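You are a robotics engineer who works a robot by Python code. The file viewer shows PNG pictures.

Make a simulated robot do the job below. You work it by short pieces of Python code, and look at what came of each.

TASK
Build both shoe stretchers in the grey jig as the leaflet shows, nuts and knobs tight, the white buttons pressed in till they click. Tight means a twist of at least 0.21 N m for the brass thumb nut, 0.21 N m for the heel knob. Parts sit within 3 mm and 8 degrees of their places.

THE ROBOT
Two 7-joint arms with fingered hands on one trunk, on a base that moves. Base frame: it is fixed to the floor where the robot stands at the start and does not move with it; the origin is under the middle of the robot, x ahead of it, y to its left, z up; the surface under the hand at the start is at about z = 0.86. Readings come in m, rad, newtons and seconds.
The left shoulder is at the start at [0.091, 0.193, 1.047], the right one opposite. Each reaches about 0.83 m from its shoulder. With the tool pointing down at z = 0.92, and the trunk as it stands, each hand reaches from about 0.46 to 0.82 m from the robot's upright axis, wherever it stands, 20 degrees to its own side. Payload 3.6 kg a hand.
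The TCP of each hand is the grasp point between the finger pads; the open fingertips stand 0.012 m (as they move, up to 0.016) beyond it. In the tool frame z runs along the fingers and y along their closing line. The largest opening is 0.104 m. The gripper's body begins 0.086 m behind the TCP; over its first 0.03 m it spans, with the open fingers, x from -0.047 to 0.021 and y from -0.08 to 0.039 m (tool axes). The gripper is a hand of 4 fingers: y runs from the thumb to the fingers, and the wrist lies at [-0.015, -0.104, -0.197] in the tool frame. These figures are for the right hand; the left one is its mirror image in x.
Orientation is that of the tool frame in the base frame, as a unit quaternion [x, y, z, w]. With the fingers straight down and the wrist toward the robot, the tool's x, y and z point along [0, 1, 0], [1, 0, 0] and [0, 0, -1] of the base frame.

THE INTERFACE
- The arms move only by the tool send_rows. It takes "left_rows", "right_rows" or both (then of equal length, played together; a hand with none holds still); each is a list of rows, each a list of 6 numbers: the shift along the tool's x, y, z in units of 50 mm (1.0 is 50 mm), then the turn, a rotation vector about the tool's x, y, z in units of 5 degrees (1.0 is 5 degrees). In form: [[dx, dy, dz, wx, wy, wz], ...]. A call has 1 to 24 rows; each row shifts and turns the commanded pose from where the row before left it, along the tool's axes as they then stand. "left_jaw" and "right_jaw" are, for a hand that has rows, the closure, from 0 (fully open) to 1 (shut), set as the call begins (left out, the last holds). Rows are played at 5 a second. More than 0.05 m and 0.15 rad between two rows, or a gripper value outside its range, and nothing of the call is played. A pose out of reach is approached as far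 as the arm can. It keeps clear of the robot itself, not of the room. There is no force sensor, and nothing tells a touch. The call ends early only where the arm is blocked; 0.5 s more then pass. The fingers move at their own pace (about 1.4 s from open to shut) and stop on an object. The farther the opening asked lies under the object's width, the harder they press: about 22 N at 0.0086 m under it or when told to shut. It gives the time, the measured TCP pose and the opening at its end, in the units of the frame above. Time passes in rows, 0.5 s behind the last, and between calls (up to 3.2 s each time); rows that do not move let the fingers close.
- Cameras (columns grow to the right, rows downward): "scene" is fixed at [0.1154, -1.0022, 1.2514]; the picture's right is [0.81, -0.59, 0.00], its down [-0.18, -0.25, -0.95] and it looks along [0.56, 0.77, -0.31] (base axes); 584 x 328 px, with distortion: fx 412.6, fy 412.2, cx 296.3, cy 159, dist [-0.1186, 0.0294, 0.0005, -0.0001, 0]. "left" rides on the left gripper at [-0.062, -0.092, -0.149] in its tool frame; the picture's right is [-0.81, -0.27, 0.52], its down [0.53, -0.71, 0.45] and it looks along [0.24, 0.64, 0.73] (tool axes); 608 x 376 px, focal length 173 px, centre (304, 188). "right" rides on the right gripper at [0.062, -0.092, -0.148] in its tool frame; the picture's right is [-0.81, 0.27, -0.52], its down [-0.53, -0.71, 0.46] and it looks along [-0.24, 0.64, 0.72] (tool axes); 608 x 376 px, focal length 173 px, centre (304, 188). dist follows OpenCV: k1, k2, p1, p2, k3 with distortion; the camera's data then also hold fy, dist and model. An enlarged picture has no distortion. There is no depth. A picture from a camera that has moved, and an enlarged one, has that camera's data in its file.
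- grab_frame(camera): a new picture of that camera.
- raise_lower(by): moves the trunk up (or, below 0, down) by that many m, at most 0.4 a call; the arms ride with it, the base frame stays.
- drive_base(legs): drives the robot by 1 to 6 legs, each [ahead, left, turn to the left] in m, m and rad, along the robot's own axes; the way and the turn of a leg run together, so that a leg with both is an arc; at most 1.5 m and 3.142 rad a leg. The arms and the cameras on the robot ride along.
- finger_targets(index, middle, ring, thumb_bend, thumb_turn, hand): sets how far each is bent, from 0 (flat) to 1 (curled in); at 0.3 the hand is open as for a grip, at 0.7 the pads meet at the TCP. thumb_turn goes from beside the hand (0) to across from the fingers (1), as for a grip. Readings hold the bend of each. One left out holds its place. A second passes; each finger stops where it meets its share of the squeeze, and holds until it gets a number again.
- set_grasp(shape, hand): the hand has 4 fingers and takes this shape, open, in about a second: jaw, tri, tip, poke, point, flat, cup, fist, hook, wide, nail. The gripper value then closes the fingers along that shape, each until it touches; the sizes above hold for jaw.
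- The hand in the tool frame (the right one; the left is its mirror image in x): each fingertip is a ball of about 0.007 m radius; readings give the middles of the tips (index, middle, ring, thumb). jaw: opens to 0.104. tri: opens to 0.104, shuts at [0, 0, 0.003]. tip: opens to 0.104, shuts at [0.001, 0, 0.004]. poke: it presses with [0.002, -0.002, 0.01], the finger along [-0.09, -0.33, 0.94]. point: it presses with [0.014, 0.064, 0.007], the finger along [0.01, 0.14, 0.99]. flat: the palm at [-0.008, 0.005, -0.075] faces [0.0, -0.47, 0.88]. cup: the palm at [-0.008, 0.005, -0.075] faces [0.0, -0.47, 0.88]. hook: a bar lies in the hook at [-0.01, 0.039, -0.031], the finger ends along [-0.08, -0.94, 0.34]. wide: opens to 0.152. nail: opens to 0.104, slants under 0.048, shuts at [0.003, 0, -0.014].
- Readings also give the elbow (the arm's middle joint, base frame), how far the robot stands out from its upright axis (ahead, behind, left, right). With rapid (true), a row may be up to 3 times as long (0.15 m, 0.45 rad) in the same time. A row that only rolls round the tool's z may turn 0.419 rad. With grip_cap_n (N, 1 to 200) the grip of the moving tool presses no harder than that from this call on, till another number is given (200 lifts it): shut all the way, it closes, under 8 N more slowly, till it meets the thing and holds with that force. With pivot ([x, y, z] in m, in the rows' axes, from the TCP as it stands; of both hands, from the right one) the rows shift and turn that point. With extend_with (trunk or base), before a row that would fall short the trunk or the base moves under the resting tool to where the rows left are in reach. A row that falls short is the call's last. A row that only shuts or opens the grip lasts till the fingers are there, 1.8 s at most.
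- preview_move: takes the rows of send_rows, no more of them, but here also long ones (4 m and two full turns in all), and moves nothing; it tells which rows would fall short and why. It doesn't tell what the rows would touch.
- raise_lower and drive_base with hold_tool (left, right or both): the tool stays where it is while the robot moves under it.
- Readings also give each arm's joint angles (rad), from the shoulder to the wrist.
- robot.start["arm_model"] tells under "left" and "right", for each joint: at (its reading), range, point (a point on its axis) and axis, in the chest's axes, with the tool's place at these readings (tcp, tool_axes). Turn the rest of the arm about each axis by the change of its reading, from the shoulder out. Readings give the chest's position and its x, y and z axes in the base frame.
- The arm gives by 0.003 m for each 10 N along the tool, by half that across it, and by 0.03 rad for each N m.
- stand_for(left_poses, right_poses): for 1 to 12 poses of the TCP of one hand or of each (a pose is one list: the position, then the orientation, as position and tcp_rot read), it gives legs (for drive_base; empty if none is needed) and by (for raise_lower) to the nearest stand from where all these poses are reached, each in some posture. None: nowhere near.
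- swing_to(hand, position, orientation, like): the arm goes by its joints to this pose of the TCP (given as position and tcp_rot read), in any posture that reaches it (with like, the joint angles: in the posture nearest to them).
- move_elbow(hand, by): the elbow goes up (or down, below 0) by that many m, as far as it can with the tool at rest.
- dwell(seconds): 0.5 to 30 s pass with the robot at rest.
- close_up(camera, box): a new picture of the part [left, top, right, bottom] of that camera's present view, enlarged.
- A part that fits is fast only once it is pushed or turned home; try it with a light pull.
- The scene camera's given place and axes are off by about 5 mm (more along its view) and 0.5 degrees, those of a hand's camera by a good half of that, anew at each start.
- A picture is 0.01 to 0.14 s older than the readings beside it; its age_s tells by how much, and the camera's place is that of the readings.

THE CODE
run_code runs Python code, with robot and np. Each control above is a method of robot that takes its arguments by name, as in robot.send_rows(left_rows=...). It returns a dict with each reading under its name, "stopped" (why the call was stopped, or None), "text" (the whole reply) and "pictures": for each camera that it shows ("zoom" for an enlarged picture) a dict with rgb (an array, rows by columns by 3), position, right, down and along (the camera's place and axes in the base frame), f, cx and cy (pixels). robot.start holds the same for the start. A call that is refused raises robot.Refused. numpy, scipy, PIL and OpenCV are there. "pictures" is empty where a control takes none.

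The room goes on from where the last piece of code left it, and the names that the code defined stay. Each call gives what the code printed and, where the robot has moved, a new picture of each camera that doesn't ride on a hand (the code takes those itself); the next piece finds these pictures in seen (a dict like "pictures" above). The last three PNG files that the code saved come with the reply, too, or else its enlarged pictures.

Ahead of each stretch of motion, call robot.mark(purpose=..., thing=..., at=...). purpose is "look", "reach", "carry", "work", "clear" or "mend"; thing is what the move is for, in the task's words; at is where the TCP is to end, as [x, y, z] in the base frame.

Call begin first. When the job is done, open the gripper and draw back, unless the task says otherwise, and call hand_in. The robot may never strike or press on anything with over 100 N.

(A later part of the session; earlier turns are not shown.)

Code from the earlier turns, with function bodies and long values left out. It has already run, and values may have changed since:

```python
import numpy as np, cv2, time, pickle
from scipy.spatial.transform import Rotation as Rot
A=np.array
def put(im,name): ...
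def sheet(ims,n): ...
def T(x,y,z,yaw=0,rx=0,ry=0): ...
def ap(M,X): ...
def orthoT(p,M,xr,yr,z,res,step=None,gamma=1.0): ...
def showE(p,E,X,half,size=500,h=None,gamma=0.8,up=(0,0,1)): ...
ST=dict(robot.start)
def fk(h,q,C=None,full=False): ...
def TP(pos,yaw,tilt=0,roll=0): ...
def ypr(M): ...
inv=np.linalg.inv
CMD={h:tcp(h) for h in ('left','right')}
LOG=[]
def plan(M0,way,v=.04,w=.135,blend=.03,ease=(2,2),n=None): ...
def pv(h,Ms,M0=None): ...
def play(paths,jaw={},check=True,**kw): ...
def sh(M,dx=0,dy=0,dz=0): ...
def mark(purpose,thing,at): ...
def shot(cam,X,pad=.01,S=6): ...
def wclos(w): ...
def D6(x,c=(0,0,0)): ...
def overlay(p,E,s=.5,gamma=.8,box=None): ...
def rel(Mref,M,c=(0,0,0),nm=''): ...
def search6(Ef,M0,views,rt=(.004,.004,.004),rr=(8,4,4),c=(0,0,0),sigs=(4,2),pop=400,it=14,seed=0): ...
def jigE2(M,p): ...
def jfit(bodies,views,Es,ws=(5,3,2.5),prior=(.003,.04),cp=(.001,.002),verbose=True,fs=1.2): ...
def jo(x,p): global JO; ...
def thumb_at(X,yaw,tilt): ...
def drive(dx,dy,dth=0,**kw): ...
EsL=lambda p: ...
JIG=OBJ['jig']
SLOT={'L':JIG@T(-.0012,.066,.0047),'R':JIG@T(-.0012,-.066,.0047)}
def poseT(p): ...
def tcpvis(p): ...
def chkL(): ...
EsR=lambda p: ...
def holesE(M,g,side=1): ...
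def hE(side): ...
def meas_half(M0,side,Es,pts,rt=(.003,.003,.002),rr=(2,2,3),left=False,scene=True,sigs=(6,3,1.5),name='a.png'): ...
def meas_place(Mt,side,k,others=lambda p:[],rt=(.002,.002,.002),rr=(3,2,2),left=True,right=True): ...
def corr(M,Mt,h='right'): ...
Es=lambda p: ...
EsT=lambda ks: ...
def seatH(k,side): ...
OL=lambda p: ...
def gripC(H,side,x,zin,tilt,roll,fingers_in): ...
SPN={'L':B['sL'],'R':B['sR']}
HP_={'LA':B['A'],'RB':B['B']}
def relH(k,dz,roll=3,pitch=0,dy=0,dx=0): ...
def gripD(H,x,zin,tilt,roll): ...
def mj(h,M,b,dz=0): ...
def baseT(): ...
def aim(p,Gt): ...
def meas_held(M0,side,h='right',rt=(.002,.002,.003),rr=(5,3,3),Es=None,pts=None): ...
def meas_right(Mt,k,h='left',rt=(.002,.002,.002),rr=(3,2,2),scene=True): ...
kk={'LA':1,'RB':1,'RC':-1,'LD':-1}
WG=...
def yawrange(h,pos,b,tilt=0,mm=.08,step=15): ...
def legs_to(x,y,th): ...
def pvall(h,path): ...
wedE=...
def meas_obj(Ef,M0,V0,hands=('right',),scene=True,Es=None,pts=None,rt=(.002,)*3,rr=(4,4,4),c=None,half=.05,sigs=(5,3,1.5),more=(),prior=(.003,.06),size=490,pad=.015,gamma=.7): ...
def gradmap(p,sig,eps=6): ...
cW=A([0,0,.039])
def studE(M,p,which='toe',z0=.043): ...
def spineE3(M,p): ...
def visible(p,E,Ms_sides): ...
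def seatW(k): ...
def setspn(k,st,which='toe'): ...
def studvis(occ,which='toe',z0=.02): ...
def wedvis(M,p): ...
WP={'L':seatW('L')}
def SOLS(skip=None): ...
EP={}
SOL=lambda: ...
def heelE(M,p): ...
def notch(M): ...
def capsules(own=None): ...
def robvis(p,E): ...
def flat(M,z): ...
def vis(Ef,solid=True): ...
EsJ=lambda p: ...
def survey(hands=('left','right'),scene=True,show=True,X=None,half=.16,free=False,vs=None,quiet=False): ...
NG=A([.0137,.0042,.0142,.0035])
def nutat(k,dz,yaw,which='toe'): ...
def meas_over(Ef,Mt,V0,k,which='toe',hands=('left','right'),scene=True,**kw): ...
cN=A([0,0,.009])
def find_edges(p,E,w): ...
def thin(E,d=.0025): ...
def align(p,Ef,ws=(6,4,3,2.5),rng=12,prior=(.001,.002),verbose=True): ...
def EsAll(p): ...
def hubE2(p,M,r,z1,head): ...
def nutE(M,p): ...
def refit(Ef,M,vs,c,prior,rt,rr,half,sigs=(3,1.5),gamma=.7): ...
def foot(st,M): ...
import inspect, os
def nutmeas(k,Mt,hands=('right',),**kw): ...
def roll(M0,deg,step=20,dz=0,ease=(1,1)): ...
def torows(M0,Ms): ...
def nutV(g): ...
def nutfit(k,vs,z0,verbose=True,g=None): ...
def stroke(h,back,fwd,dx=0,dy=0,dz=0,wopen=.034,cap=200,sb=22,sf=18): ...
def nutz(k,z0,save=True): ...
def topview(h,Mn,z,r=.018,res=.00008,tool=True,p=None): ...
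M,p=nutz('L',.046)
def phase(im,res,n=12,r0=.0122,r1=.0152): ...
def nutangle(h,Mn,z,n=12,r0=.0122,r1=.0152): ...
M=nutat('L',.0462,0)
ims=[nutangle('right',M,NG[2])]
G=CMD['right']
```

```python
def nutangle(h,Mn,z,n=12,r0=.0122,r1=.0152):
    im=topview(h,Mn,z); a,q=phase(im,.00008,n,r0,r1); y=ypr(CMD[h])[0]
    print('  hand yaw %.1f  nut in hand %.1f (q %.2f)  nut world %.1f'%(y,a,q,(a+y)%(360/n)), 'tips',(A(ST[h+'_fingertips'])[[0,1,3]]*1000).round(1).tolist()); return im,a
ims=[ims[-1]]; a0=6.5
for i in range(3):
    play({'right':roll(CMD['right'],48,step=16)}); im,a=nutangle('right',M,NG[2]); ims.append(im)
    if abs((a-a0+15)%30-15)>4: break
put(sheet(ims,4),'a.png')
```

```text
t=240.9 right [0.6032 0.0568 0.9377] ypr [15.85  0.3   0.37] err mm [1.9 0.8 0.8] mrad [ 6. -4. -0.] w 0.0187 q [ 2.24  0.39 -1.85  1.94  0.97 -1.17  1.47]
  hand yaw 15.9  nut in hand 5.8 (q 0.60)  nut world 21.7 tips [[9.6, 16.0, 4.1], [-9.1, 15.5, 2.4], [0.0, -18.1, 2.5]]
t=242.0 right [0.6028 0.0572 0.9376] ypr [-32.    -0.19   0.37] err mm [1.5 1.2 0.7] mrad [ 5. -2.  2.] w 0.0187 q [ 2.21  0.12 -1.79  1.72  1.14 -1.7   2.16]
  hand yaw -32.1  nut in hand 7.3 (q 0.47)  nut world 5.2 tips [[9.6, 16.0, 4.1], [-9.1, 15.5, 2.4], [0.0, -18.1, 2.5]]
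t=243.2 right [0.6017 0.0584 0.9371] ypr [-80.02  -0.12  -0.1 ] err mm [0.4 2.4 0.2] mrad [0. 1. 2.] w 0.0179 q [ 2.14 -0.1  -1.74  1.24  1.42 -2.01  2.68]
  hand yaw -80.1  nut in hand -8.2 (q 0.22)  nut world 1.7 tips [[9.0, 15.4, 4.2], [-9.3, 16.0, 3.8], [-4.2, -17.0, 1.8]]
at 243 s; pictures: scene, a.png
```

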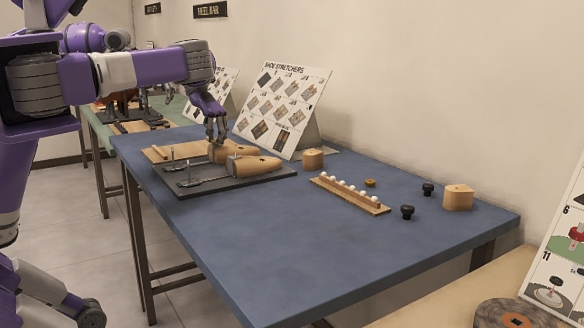

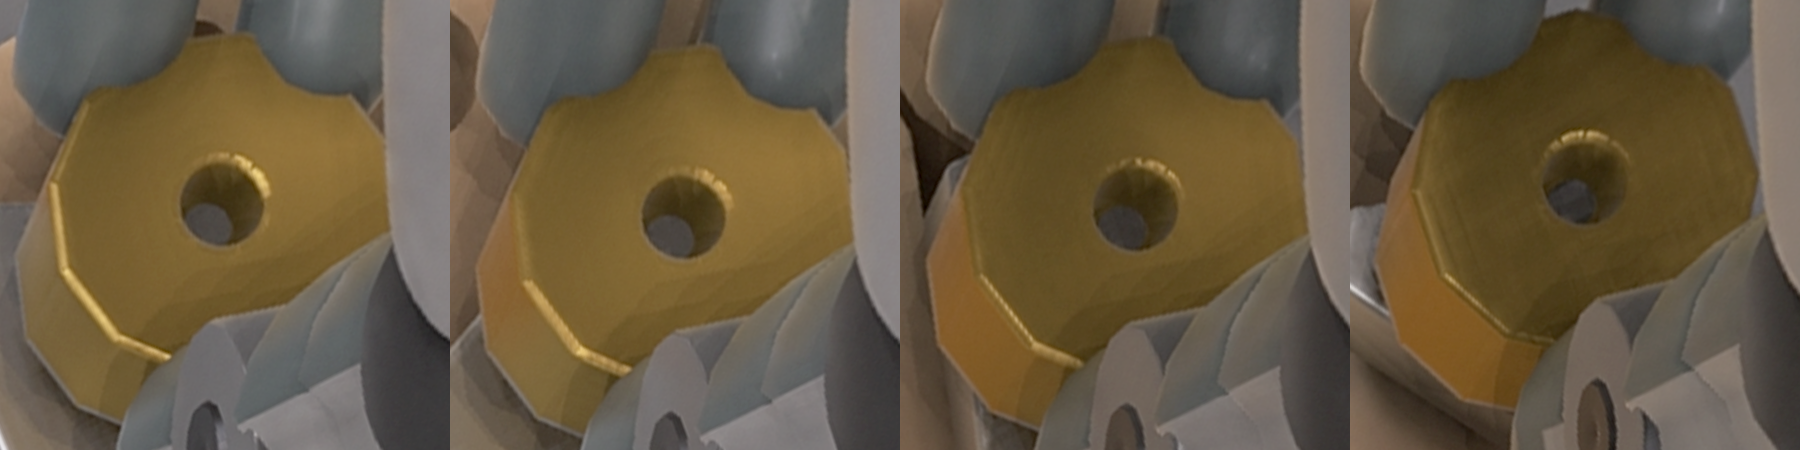

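```python
ims=[ims[-1]]
print(pv('right',roll(CMD['right'],24,step=6)))
for i in range(2):
    play({'right':roll(CMD['right'],12,step=6)}); im,a=nutangle('right',M,NG[2]); ims.append(im)
p=shot('scene',ap(M,nutV(NG)),.04); ims.append(showE(p,None,ap(M,cN),.04,450))
put(sheet(ims,4),'a.png')
```

```text
every row is in reach
t=244.5 right [0.6018 0.0583 0.9372] ypr [-91.6    0.    -0.23] err mm [0.5 2.3 0.3] mrad [-2.  3.  9.] w 0.0177 q [ 2.15 -0.16 -1.8   1.09  1.55 -2.01  2.8 ]
  hand yaw -92.1  nut in hand -13.1 (q 0.19)  nut world 14.7 tips [[9.0, 15.4, 4.2], [-9.9, 16.3, 4.2], [-3.0, -18.3, 2.4]]
t=245.6 right [0.6048 0.0559 0.9385] ypr [-103.78   -0.      0.  ] err mm [ 3.5 -0.1  1.6] mrad [-2. -1.  6.] w 0.0179 q [ 2.16 -0.21 -1.86  0.94  1.69 -2.01  2.91]
  hand yaw -104.1  nut in hand -1.7 (q 0.48)  nut world 14.1 tips [[8.3, 13.3, 3.5], [-9.9, 16.3, 4.2], [3.7, -16.5, 2.0]]
at 246 s; pictures: scene, a.png
```

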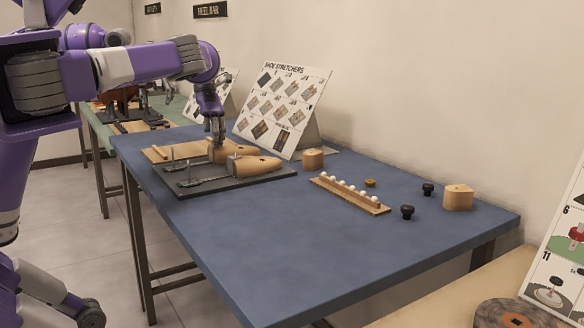

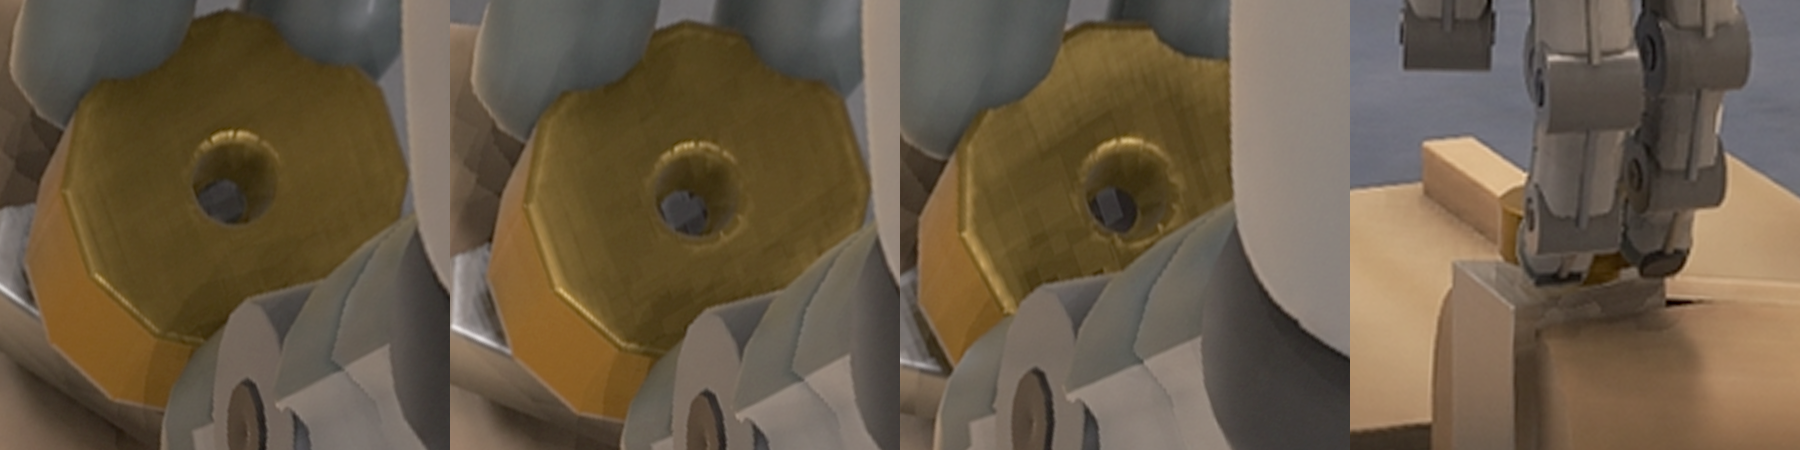

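```python
mark('work','brass thumb nut',CMD['right'])
stroke('right',254,0,dx=-.0002)
M,p=nutz('L',.0457); ims=[showE(p,None,ap(M,[0,0,.004]),.02,700,gamma=.6)]
p=shot('left',ap(M,nutV(NG)),.02); ims.append(showE(p,None,ap(M,[0,0,.004]),.025,700,gamma=.6))
put(sheet(ims,2),'a.png')
im,a=nutangle('right',M,NG[2])
print(WG)
```

```text
t=250.2 right [0.6006 0.056  0.9384] ypr [150.16   0.41   0.03] err mm [-0.5  0.   1.5] mrad [1. 5. 5.] w 0.0357 q [ 2.    0.08 -1.53  0.87  2.14 -1.71 -1.79]
jfit sd [0.18 0.36 0.11 0.5  0.5  1.  ] ['scene 81/85 0.23'] []
nut mm [ 0.38  0.08 45.86]
  hand yaw 149.9  nut in hand 12.8 (q 0.46)  nut world 12.7 tips [[9.0, 24.1, 3.8], [-9.3, 24.3, 4.1], [-0.3, -25.6, 2.9]]
[-0.0178  0.0164  0.0159  0.0032  0.046   0.0037]
at 250 s; pictures: scene, a.png
```

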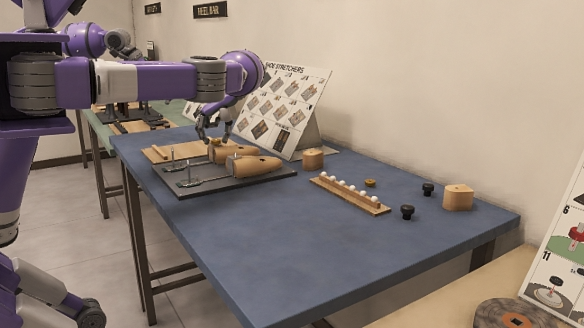

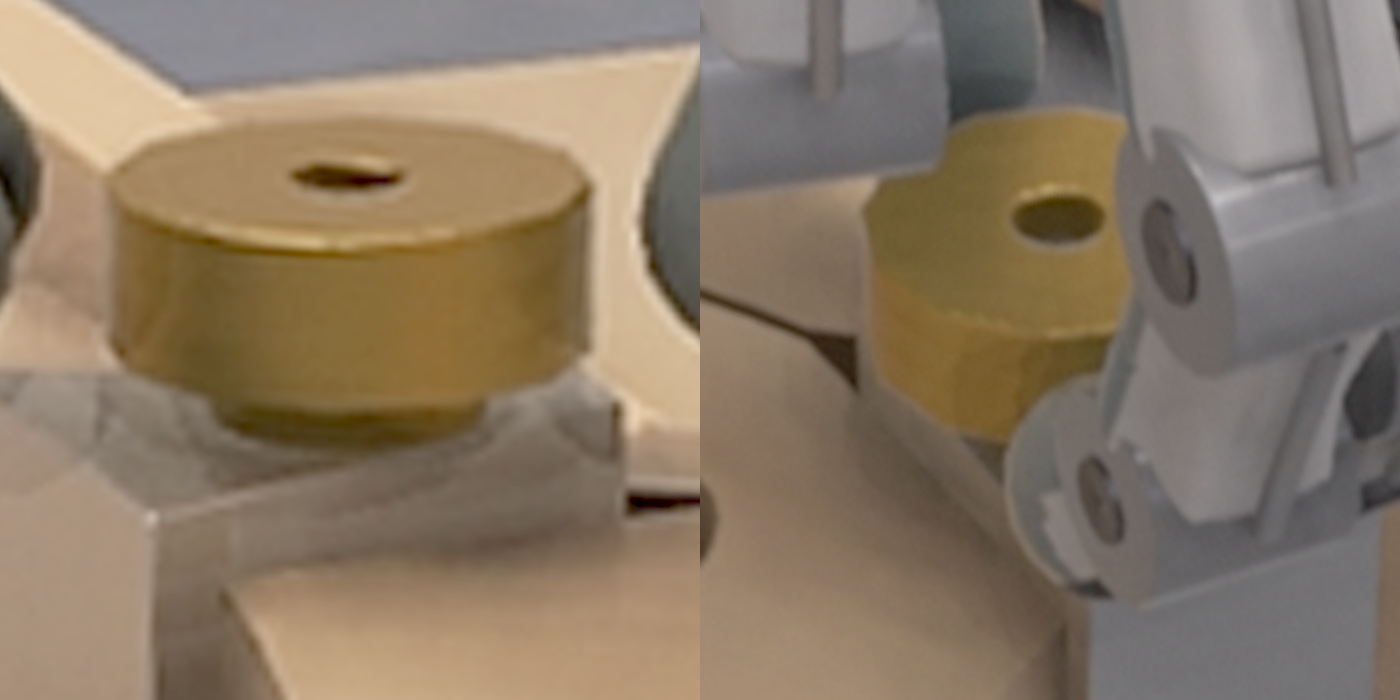

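```python
M=nutat('L',.0459,0); ims=[]
mark('work','brass thumb nut',CMD['right'])
G=sh(CMD['right'],.0004,0,-.0004); play({'right':[G,G]+roll(G,20,step=8)},{'right':1.0},grip_cap_n=200)
im,a=nutangle('right',M,NG[2]); ims.append(im)
for i in range(2):
    play({'right':roll(CMD['right'],20,step=8)}); im,a=nutangle('right',M,NG[2]); ims.append(im)
put(sheet(ims,4),'a.png')
```

```text
t=252.7 right [0.6017 0.057  0.9376] ypr [130.24   0.04   0.11] err mm [0.2 1.  1.1] mrad [-2.  1.  7.] w 0.0158 q [ 2.    0.23 -1.53  1.11  2.14 -1.46 -1.44]
  hand yaw 129.9  nut in hand 5.3 (q 0.64)  nut world 15.1 tips [[9.0, 14.1, 3.7], [-8.1, 14.8, 4.5], [-5.3, -17.9, 2.3]]
t=254.0 right [0.6024 0.0576 0.9364] ypr [110.62   0.13   0.09] err mm [ 0.9  1.6 -0.1] mrad [-0.  1. 13.] w 0.016 q [ 2.02  0.36 -1.56  1.33  2.08 -1.2  -1.07]
  hand yaw 109.9  nut in hand 10.0 (q 0.56)  nut world 29.9 tips [[10.1, 14.3, 2.6], [-10.1, 14.2, 4.3], [-5.3, -17.9, 2.3]]
t=255.3 right [0.603  0.0594 0.9382] ypr [90.    0.34  0.23] err mm [1.5 3.4 1.7] mrad [4. 3. 2.] w 0.0093 q [ 2.07  0.46 -1.64  1.54  1.94 -0.94 -0.62]
  hand yaw 89.9  nut in hand -13.3 (q 0.14)  nut world 16.5 tips [[7.7, 7.8, 2.2], [-9.0, 0.9, -1.3], [12.9, 2.6, -3.3]]
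at 255 s; pictures: scene, a.png
```

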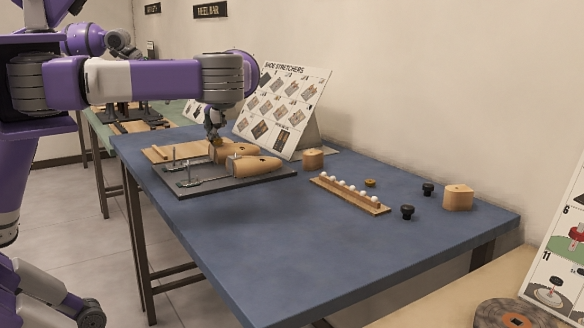

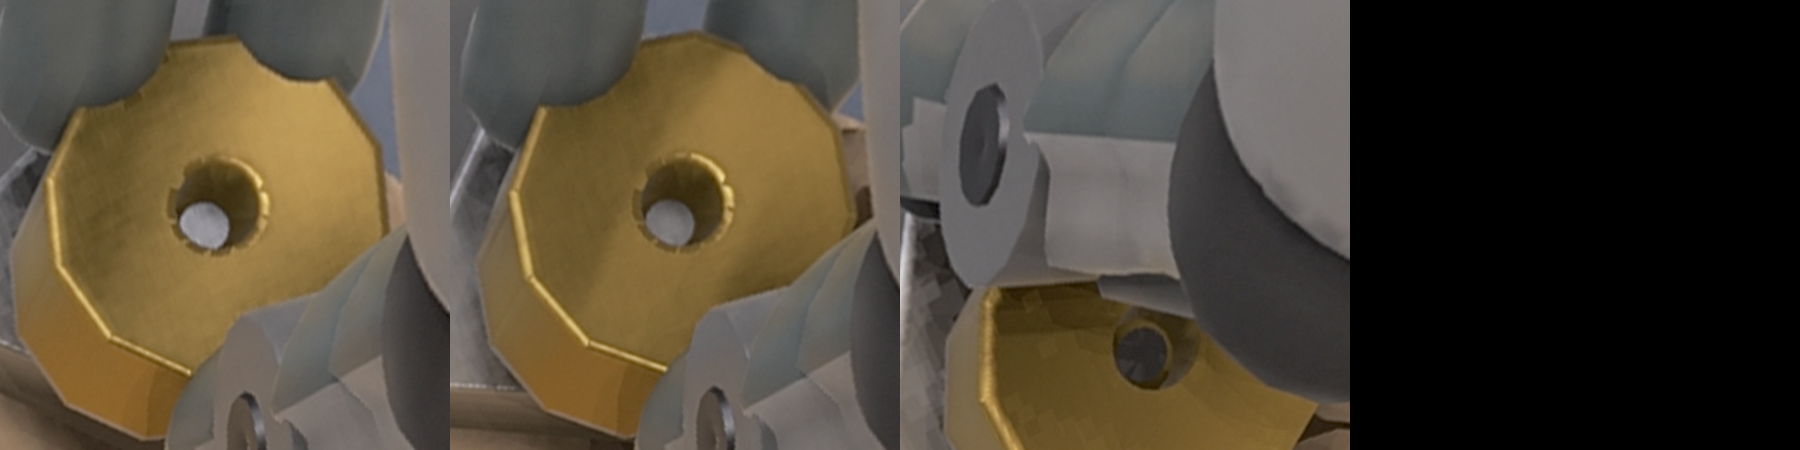

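```python
pts=ap(JIG,[[-.16,.12,0],[-.16,-.12,0],[.16,-.12,0],[.16,.12,0.03],[-.12,.07,.09]])
vs=[shot(c,pts) for c in ('scene','left','right')]
for p in vs[1:]: p['dT']=np.zeros(6)
put(sheet([showE(p,EsAll(p),ap(SPN['L'],[0,0,.03]),.15,740,h=480) for p in vs],2),'a.png')
put(sheet([showE(p,None,ap(M,cN),.05,490) for p in vs],3),'b.png')
print(ST['right_bend'],ST['right_fingertips'])
```

```text
[0.71, 0.73, 1.0, 0.68, 0.96] [[0.0077, 0.0078, 0.0022], [-0.009, 0.0009, -0.0013], [-0.0248, -0.0051, -0.0647], [0.0129, 0.0026, -0.0033]]
at 255 s; pictures: a.png, b.png
```

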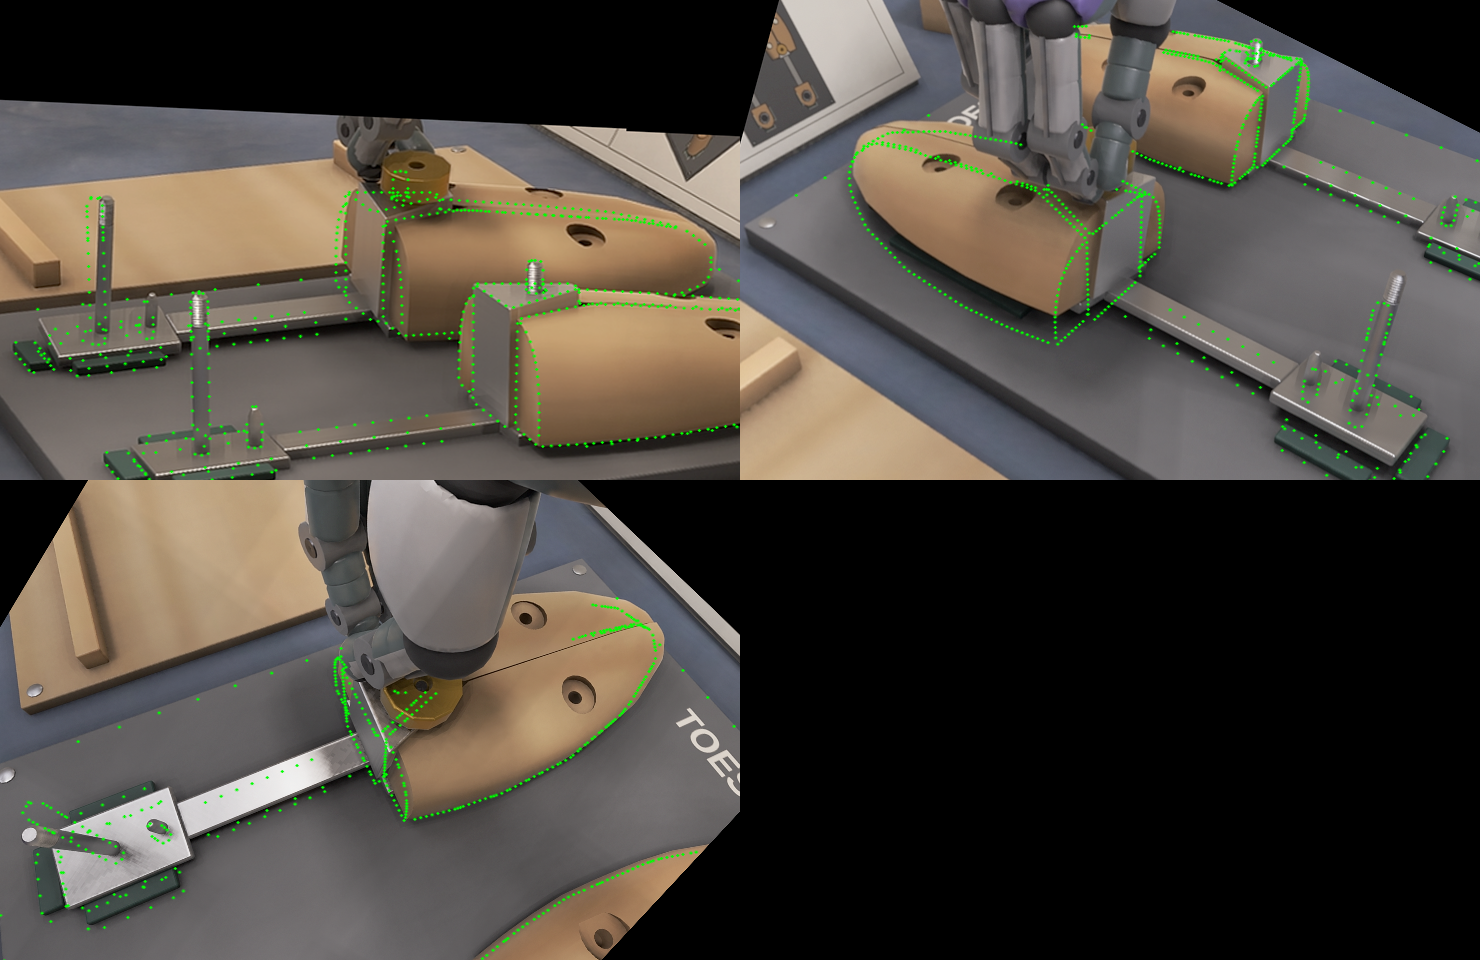

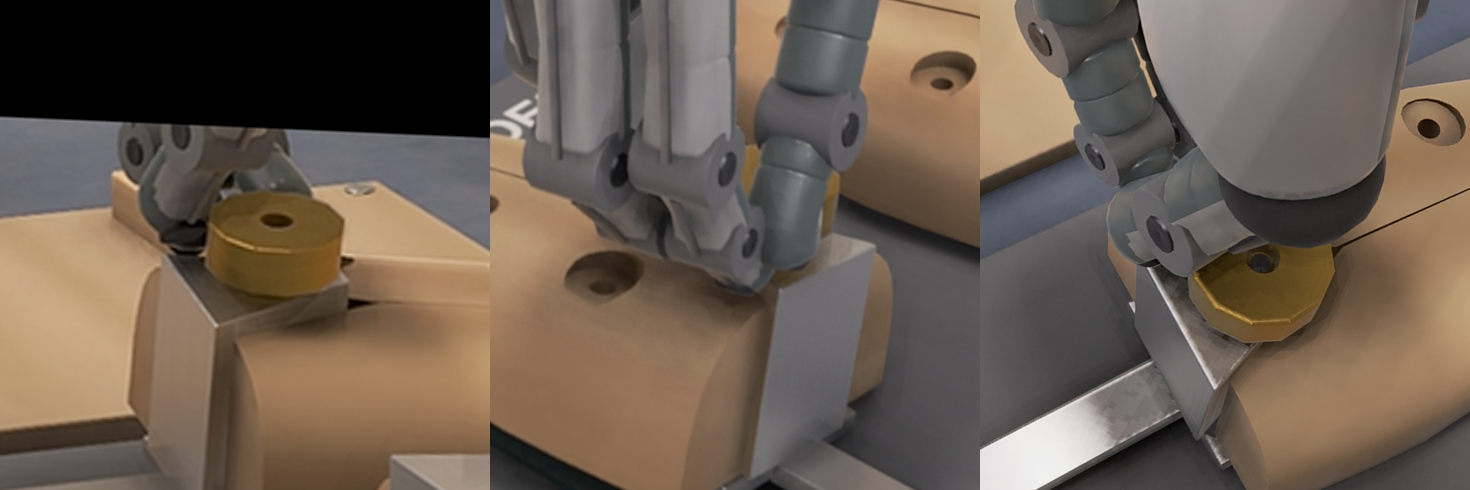

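```python
def asmE(k):
    parts=[(spineE3,SPN[k])]+[(hE(s),HP_[q]) for q,s in kk.items() if q[0]==k]+[(wedE,WP[k])]+([(heelE,EP[k])] if k in EP else [])
    loc=[(f,inv(SPN[k])@Mp) for f,Mp in parts]
    def Ef(M,p):
        D=M@inv(SPN[k]); E=np.concatenate([f(M@L,p) for f,L in loc])
        S=[(D@a,b) if abs((inv(SPN[k])@a)[1,3])<.02 else (a,b) for a,b in SOLS()]
        return robvis(p,visible(p,thin(E),S))
    return Ef
print([(a[:3,3].round(3),b.shape) for a,b in SOLS()])
for p in vs[1:]: align(p,lambda p:robvis(p,visible(p,thin(np.concatenate([jigE2(JIG,p),spineE3(SPN['R'],p)]+[hE(s)(HP_[q],p) for q,s in kk.items() if q[0]=='R']+[wedE(WP['R'],p)])),SOLS())))
Ef=asmE('L'); M0=SPN['L']@D6([0,-.003,.003,.1,0,0])
Ms=search6(Ef,M0,vs,rt=(.003,.003,.003),rr=(4,1,1),c=(0,0,.02),sigs=(6,3,1.5))
Ms,=jfit([(Ef,Ms,A([0,0,.02]))],vs,None)
rel(SLOT['L'],Ms,(0,0,0),'asm'); 
for x in (.1,-.11): rel(SLOT['L'],Ms,(x,0,0),'at %g'%x)
put(sheet([showE(p,Ef(Ms,p),ap(SPN['L'],[0,0,.03]),.15,740,h=480) for p in vs],2),'a.png')
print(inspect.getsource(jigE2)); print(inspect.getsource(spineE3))
```

```text
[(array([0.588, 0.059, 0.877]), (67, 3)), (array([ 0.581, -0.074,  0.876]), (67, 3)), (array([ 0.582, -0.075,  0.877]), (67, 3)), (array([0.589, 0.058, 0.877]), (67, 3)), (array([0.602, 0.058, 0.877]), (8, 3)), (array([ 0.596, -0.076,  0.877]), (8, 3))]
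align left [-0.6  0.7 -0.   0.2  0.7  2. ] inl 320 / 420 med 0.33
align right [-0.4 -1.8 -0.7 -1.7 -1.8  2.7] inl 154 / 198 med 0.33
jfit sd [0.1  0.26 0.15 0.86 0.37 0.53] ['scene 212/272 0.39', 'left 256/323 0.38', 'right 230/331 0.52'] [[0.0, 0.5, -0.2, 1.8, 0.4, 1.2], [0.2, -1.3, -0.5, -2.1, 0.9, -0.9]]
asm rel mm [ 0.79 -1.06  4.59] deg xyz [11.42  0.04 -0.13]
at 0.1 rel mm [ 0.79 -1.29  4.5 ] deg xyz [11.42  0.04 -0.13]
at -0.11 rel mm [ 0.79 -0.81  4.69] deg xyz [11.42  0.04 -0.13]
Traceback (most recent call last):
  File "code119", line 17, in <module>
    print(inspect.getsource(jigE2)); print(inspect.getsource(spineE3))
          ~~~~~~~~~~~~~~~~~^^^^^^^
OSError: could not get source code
at 255 s; pictures: a.png
```

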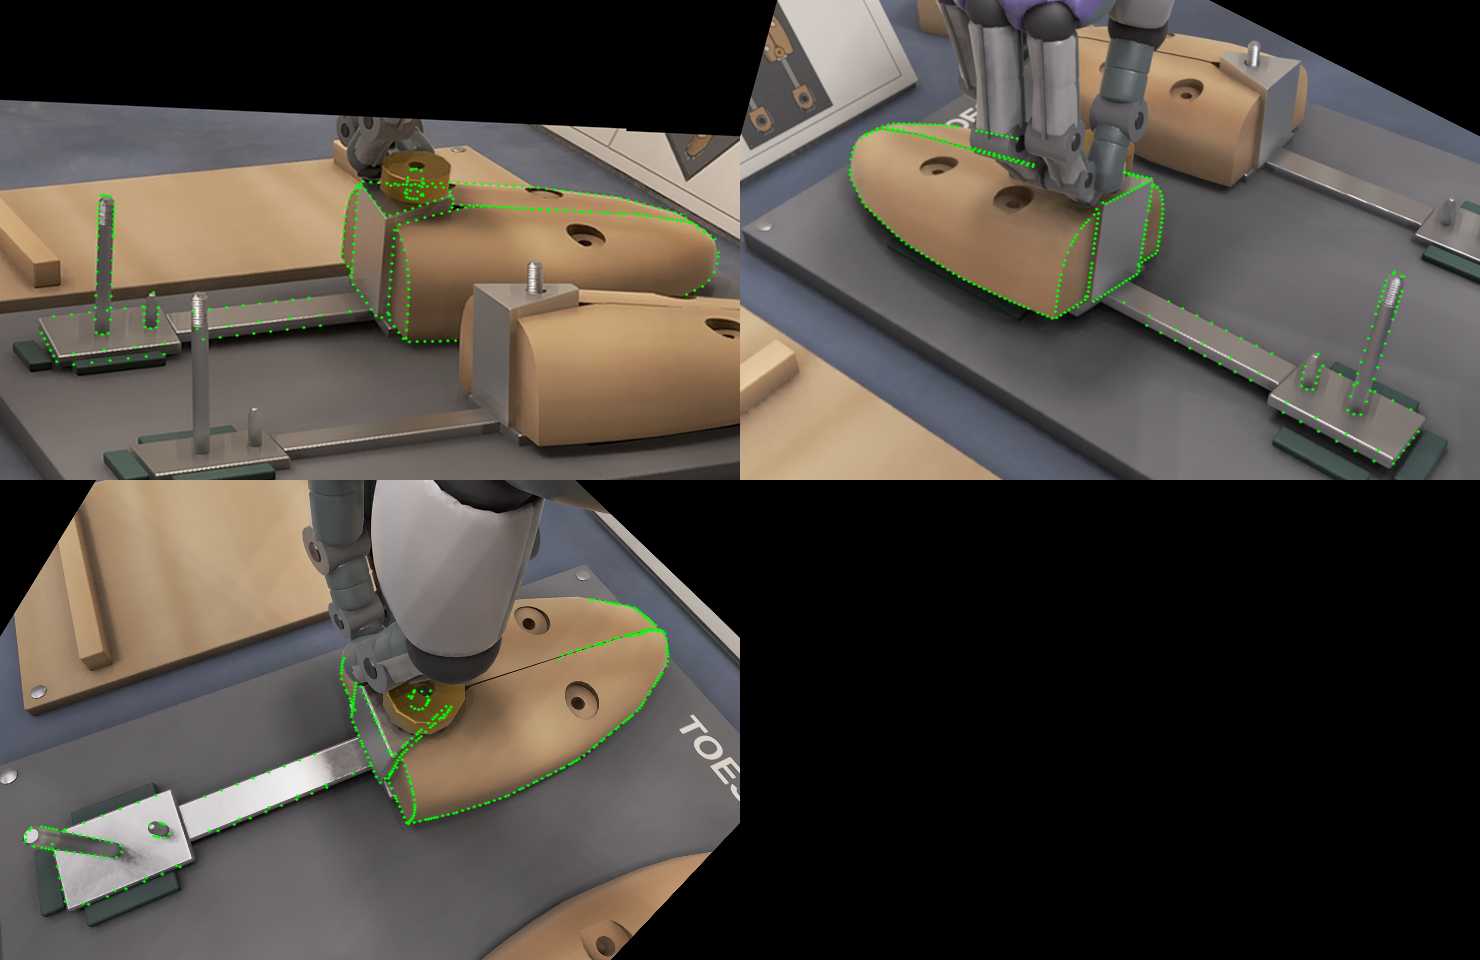

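```python
G0=CMD['right'].copy(); G1=sh(G0,dy=.014,dz=.002); G2=sh(G0,dy=.016,dz=.017)
mark('mend','shoe stretcher',G2)
play({'right':plan(G0,[G1],v=.0025,ease=(0,0))+plan(G1,[G2],v=.006,ease=(0,1))})
vs=survey(free=True)
print(ST['right_fingertips'])
```

```text
t=257.8 right [0.6018 0.0726 0.9541] ypr [90.    0.34  0.23] err mm [0.3 0.6 0.6] mrad [4. 3. 2.] w 0.0001 q [ 2.09  0.43 -1.62  1.52  1.94 -0.96 -0.59]
align left [-2.3  2.2 -1.5 -4.6  1.6  5.6] inl 607 / 836 med 0.46
align right [-1.7 -1.3 -0.9 -2.5 -1.3  6.7] inl 372 / 566 med 0.43
jfit sd [0.03 0.07 0.06 1.   0.61 0.71] ['scene 468/668 0.49', 'left 723/897 0.26', 'right 618/741 0.23'] [[-0.5, 1.2, -0.3, -1.1, 1.0, 1.1], [-0.8, -2.4, -0.4, -2.3, 0.8, 1.3]]
spineL [0.1, -0.8, -0.2] [-0.1, 0.0, 0.0]
spineR [0.0, -1.2, -0.1] [0.0, 0.1, -0.1]
LA [0.0, 0.0, 0.5] [0.2, -0.1, -0.5]
RB [-0.0, 0.1, 0.5] [-0.4, -0.2, 0.0]
RC [0.8, 0.3, 0.7] [0.1, -0.2, 0.0]
LD [1.2, -0.2, 0.5] [0.0, -0.2, 0.3]
wedgeL [0.3, 0.4, 0.3] [0.5, -0.2, -1.1]
wedgeR [0.4, 0.1, 0.2] [-0.8, -0.4, 0.9]
[[0.0081, 0.0032, 0.0037], [-0.0093, 0.0026, 0.0032], [-0.0249, -0.0067, -0.0564], [0.0009, -0.0047, 0.0021]]
at 258 s; pictures: scene, a.png
```

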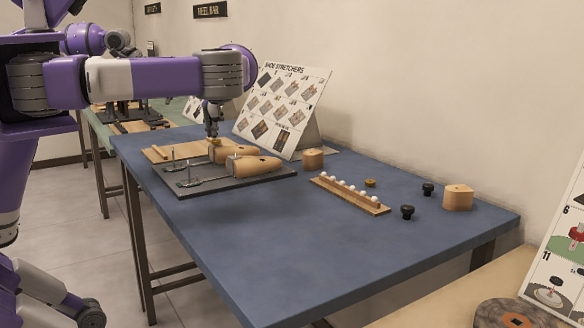

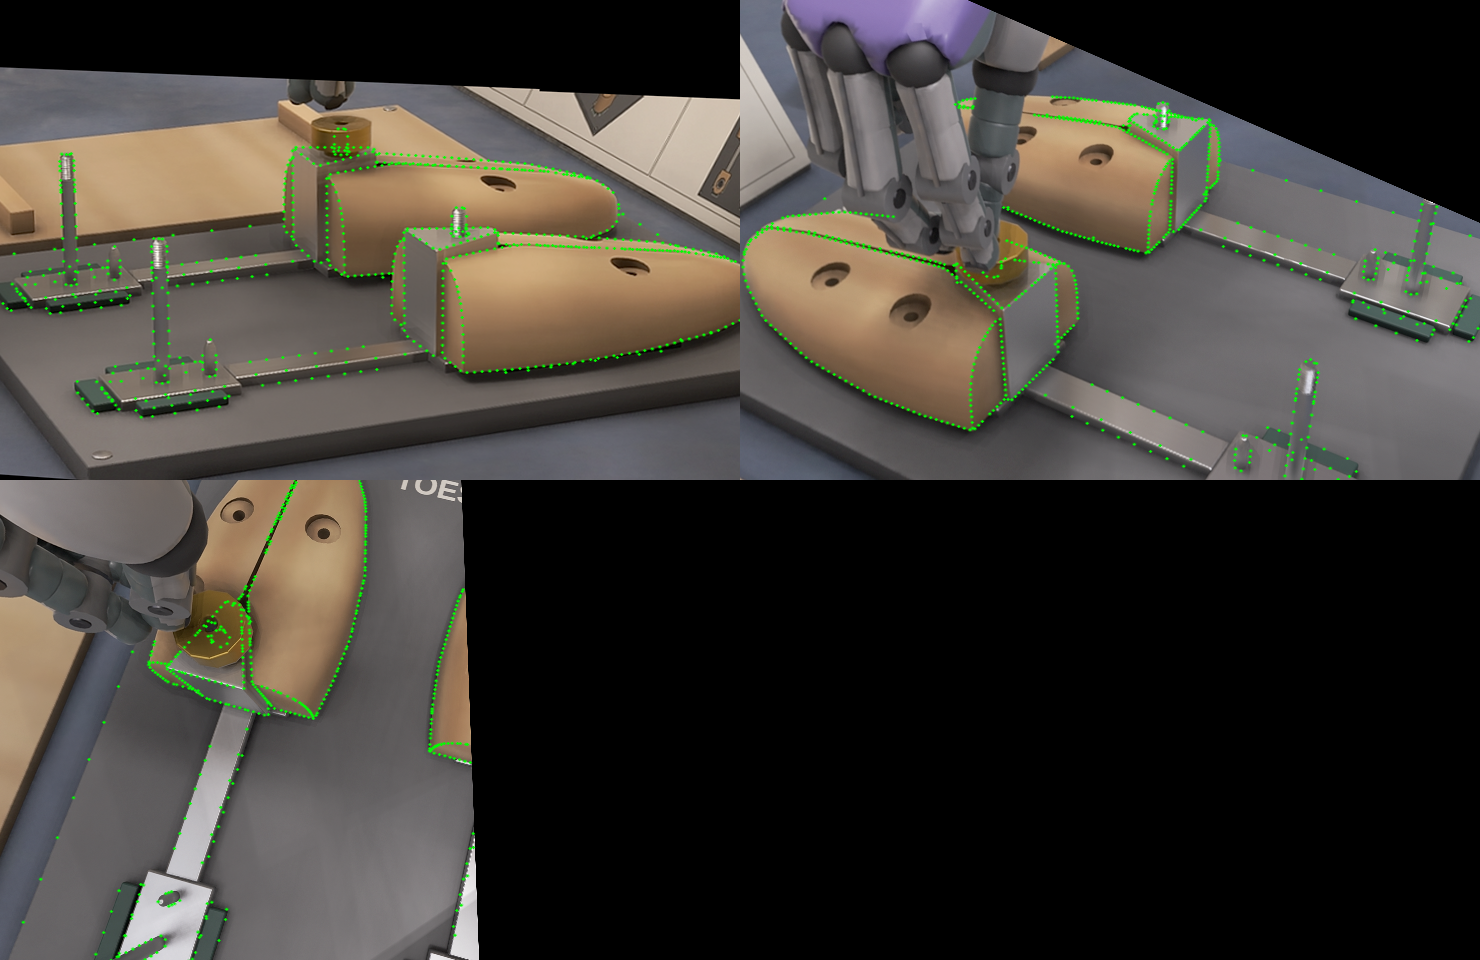

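```python
M=nutat('L',.0459,0); ims=[]
for h in ('right','left'):
    p=[v for v in vs if v['cam']==h][0]
    q=shot(h,ap(M,[[.018,.018,.014],[-.018,.018,.014],[.018,-.018,.014],[-.018,-.018,.014]]),.006); q['dT']=p['dT'].copy()
    im=orthoT(q,T(*M[:3,3]),(-.018,.018),(-.018,.018),NG[2],.00008,gamma=.7); print(h,phase(im,.00008)); ims.append(im)
put(sheet(ims,2),'a.png')
def nutgap(k,vs,z0=.046):
    Ms=jfit([(vis(nutE),nutat(k,z0,0),cN,(A([.001,.001,.003]),A([.0005,.0005,.001]))),(lambda M_,p:visible(p,vis(wedE)(M_,p),[(nutat(k,z0,0),nutV(NG))]),WP[k],cW,(A([.001,.001,.001]),A([.001,.001,.03])))],vs,EsAll,ws=(4,3,2.5))
    print('nut in wedge frame',((inv(Ms[1])@Ms[0])[:3,3]*1000).round(2)); return Ms
nutgap('L',vs); nutgap('L',vs[:1]);
```

```text
right (np.float32(2.5069187), np.float32(0.7149872))
left (np.float32(2.6712477), np.float32(0.59568393))
jfit sd [0.03 0.03 0.03 0.49 0.49 1.  ] ['scene 105/141 0.43', 'left 735/934 0.32', 'right 629/797 0.28'] [[-0.5, 1.3, -0.5, -1.3, 1.0, 1.0], [-0.9, -2.5, -0.5, -1.8, 0.5, 1.3]]
nut in wedge frame [-0.02 -0.46 45.73]
jfit sd [0.41 0.88 0.27 0.5  0.5  1.  ] ['scene 107/142 0.38'] []
nut in wedge frame [ 0.05 -0.45 45.88]
at 258 s; pictures: a.png
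```

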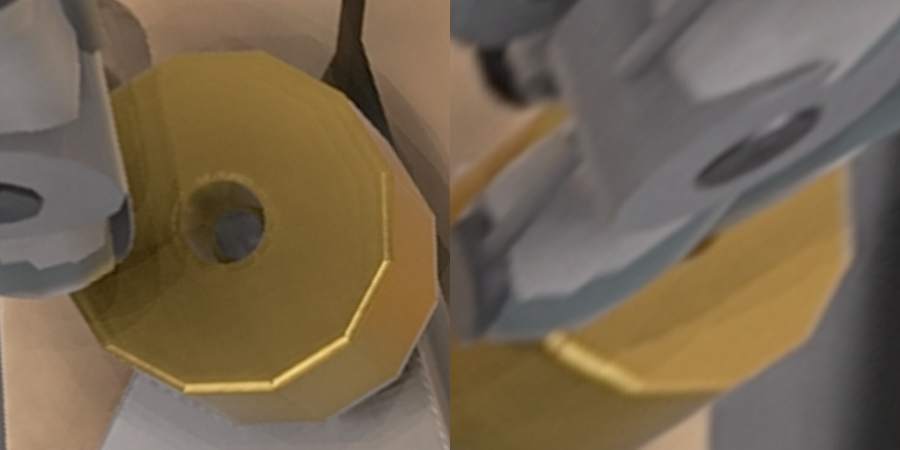

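```python
np.set_printoptions(linewidth=200)
for o in LOG[-24:]:
    print(o['time'],o['left_joint angles'],o['left_position'],'|',o['right_joint angles'],o['right_bend'])
F,ps,ax=fk('right',ST['right_joint angles'],full=True)
for i in range(7):
    a=F[:3,:3].T@ax[i]; r=F[:3,:3].T@(F[:3,3]-ps[i]); print(i+1,a.round(3),np.cross(a,r).round(3))
```

```text
198.1 [0.892, 1.719, -0.274, 2.187, 1.655, -0.949, 0.161] [0.5244, 0.3328, 1.0191] | [2.018, 0.079, -1.553, 0.874, 2.161, -1.702, -1.785] [0.57, 0.57, 0.95, 0.55, 1.0]
202.3 [0.887, 1.716, -0.279, 2.187, 1.648, -0.946, 0.161] [0.5246, 0.3326, 1.0189] | [2.128, -0.103, -1.744, 1.237, 1.414, -2.009, 2.686] [0.65, 0.65, 1.0, 0.61, 1.0]
206.8 [0.892, 1.719, -0.274, 2.187, 1.655, -0.949, 0.161] [0.5245, 0.3331, 1.0189] | [2.021, 0.073, -1.564, 0.867, 2.164, -1.7, -1.798] [0.57, 0.57, 0.95, 0.55, 1.0]
211.2 [0.888, 1.717, -0.278, 2.187, 1.649, -0.946, 0.161] [0.5245, 0.3326, 1.0189] | [2.126, -0.103, -1.738, 1.234, 1.408, -2.012, 2.684] [0.64, 0.64, 1.0, 0.61, 1.0]
215.6 [0.888, 1.717, -0.276, 2.187, 1.651, -0.948, 0.161] [0.5243, 0.3326, 1.0191] | [2.011, 0.073, -1.548, 0.866, 2.149, -1.705, -1.791] [0.56, 0.57, 0.95, 0.55, 1.0]
220.3 [0.887, 1.716, -0.279, 2.187, 1.648, -0.944, 0.161] [0.5247, 0.3329, 1.0188] | [2.126, -0.103, -1.744, 1.232, 1.41, -2.007, 2.684] [0.65, 0.63, 1.0, 0.62, 1.0]
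224.6 [0.888, 1.717, -0.274, 2.187, 1.653, -0.948, 0.161] [0.5243, 0.3328, 1.0191] | [2.016, 0.077, -1.557, 0.871, 2.159, -1.696, -1.789] [0.57, 0.56, 0.95, 0.57, 1.0]
227.7 [0.89, 1.719, -0.274, 2.187, 1.655, -0.948, 0.161] [0.5247, 0.3327, 1.0189] | [2.224, 0.452, -1.829, 1.925, 1.028, -1.005, 1.175] [0.65, 0.64, 1.0, 0.6, 1.0]
229.1 [0.888, 1.717, -0.276, 2.187, 1.651, -0.946, 0.161] [0.5248, 0.3327, 1.0189] | [2.196, 0.161, -1.789, 1.763, 1.084, -1.646, 2.054] [0.66, 0.64, 1.0, 0.62, 1.0]
230.6 [0.888, 1.717, -0.276, 2.187, 1.651, -0.946, 0.161] [0.5245, 0.3328, 1.0187] | [2.129, -0.103, -1.742, 1.237, 1.41, -2.011, 2.681] [0.65, 0.64, 1.0, 0.6, 1.0]
234.7 [0.888, 1.719, -0.274, 2.187, 1.653, -0.948, 0.161] [0.5244, 0.3328, 1.019] | [1.998, 0.302, -1.534, 1.223, 2.119, -1.33, -1.257] [0.57, 0.57, 0.95, 0.55, 1.0]
237.2 [0.887, 1.717, -0.278, 2.187, 1.649, -0.944, 0.161] [0.5243, 0.3328, 1.019] | [2.025, 0.419, -1.592, 1.442, 2.014, -1.061, -0.86] [0.64, 0.65, 1.0, 0.62, 1.0]
238.5 [0.887, 1.717, -0.278, 2.187, 1.649, -0.944, 0.161] [0.5244, 0.3328, 1.0191] | [2.079, 0.492, -1.67, 1.618, 1.82, -0.862, -0.403] [0.63, 0.65, 1.0, 0.62, 1.0]
239.7 [0.887, 1.717, -0.278, 2.187, 1.649, -0.944, 0.161] [0.5244, 0.3329, 1.019] | [2.176, 0.515, -1.799, 1.765, 1.538, -0.735, 0.164] [0.63, 0.64, 1.0, 0.62, 1.0]
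240.9 [0.89, 1.719, -0.274, 2.187, 1.655, -0.948, 0.161] [0.5243, 0.3328, 1.0194] | [2.243, 0.387, -1.848, 1.939, 0.974, -1.166, 1.468] [0.63, 0.64, 1.0, 0.62, 1.0]
242.0 [0.892, 1.721, -0.271, 2.187, 1.658, -0.951, 0.159] [0.5243, 0.3331, 1.0192] | [2.211, 0.124, -1.794, 1.724, 1.136, -1.7, 2.161] [0.63, 0.64, 1.0, 0.62, 1.0]
243.2 [0.892, 1.721, -0.272, 2.187, 1.656, -0.949, 0.159] [0.5246, 0.3329, 1.0189] | [2.136, -0.105, -1.744, 1.236, 1.417, -2.011, 2.679] [0.64, 0.63, 1.0, 0.62, 1.0]
244.5 [0.89, 1.719, -0.274, 2.187, 1.653, -0.948, 0.161] [0.5243, 0.3331, 1.019] | [2.155, -0.159, -1.798, 1.094, 1.552, -2.011, 2.796] [0.64, 0.64, 1.0, 0.62, 1.0]
245.6 [0.883, 1.716, -0.279, 2.187, 1.646, -0.942, 0.161] [0.5247, 0.3316, 1.019] | [2.162, -0.209, -1.861, 0.942, 1.686, -2.007, 2.906] [0.66, 0.63, 1.0, 0.61, 1.0]
250.2 [0.888, 1.719, -0.276, 2.187, 1.651, -0.946, 0.161] [0.524, 0.3313, 1.0194] | [2.004, 0.077, -1.534, 0.873, 2.136, -1.709, -1.787] [0.57, 0.57, 0.95, 0.55, 1.0]
252.7 [0.89, 1.719, -0.274, 2.187, 1.655, -0.948, 0.159] [0.5238, 0.3313, 1.0194] | [2.002, 0.227, -1.531, 1.107, 2.14, -1.461, -1.436] [0.65, 0.63, 1.0, 0.62, 1.0]
254.0 [0.892, 1.721, -0.272, 2.187, 1.656, -0.948, 0.159] [0.5244, 0.3316, 1.0191] | [2.016, 0.361, -1.562, 1.333, 2.082, -1.197, -1.072] [0.65, 0.64, 1.0, 0.62, 1.0]
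255.3 [0.89, 1.719, -0.274, 2.187, 1.655, -0.948, 0.159] [0.524, 0.3317, 1.0194] | [2.066, 0.463, -1.644, 1.543, 1.936, -0.939, -0.623] [0.71, 0.73, 1.0, 0.68, 0.96]
257.8 [0.89, 1.719, -0.274, 2.187, 1.655, -0.948, 0.161] [0.524, 0.3315, 1.0193] | [2.086, 0.426, -1.623, 1.525, 1.936, -0.96, -0.592] [0.7, 0.71, 0.95, 0.71, 1.0]
1 [ 0.002 -1.    -0.006] [-0.204  0.002 -0.438]
2 [-0.019 -0.006  1.   ] [-0.245 -0.434 -0.007]
3 [-0.909 -0.415 -0.02 ] [-0.081  0.196 -0.404]
4 [-0.003  0.054 -0.999] [0.358 0.143 0.007]
5 [-0.457  0.888  0.049] [ 0.17   0.091 -0.061]
6 [-0.83  -0.446  0.336] [-0.123  0.169 -0.08 ]
7 [0.    0.602 0.799] [ 0.035  0.012 -0.009]
at 258 s; pictures: none, as the robot has not moved
```

```python
def EsFix(k):
    o='R' if k=='L' else 'L'
    return lambda p:robvis(p,visible(p,thin(np.concatenate([jigE2(JIG,p),spineE3(SPN[o],p)]+[hE(s)(HP_[q],p) for q,s in kk.items() if q[0]==o]+[wedE(WP[o],p)]+([heelE(EP[o],p)] if o in EP else []))),SOLS()))
JP=ap(JIG,[[-.16,.12,0],[-.16,-.12,0],[.16,-.12,0],[.16,.12,0.03],[-.12,.07,.09]])
def handerr(h,k,pr=True):
    p=shot(h,JP); align(p,EsFix(k),verbose=False,prior=(.003,.01)); F=tcpvis(p)
    e=np.r_[F[:3,3]-CMD[h][:3,3],Rot.from_matrix(F[:3,:3]@CMD[h][:3,:3].T).as_rotvec()]*1000
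    if pr: print('  seen-cmd',e.round(1))
    return e,p
sp=nutat('L',0,0)[:3,3]
G=TP([sp[0]-.0010,sp[1]-.0009,.9362],104)
mark('mend','brass thumb nut',G)
play({'right':[CMD['right']]+plan(CMD['right'],[sh(G,dz=.017),G],v=.008,blend=.004,ease=(1,1))},{'right':wclos(.037)})
for i in range(2): e,p=handerr('right','L')
print(sp,tcpvis(p)[:3,3]); M=nutat('L',.0459,0)
print((ap(inv(M)@tcpvis(p),ST['right_fingertips'])*1000).round(1))
im,a=nutangle('right',M,NG[2])
q=shot('scene',ap(M,nutV(NG)),.04)
put(sheet([im,showE(q,None,ap(M,cN),.04,450),overlay(p,EsFix('L')(p),s=450/p['rgb'].shape[0])],3),'a.png')
```

```text
t=260.4 right [0.603  0.0562 0.9368] ypr [104.14   0.23  -0.03] err mm [1.2 1.1 0.6] mrad [4. 0. 2.] w 0.0366 q [ 2.    0.4  -1.57  1.4   2.03 -1.11 -0.94]
  seen-cmd [ 0.3  1.   0.7 -3.5 -8.9  1.8]
  seen-cmd [ 0.3  1.   0.7 -3.5 -8.7  1.8]
[0.6028 0.056  0.8764] [0.6022 0.0561 0.9369]
[[-14.6  22.6  10.5]
 [  1.2  26.   10.4]
 [ 24.7  -0.8  69.9]
 [  6.1 -25.3  12.6]]
  hand yaw 104.0  nut in hand 10.1 (q 0.16)  nut world 24.1 tips [[8.0, 25.4, 3.9], [-8.1, 24.8, 4.1], [-0.4, -26.1, 2.1]]
at 260 s; pictures: scene, a.png
```

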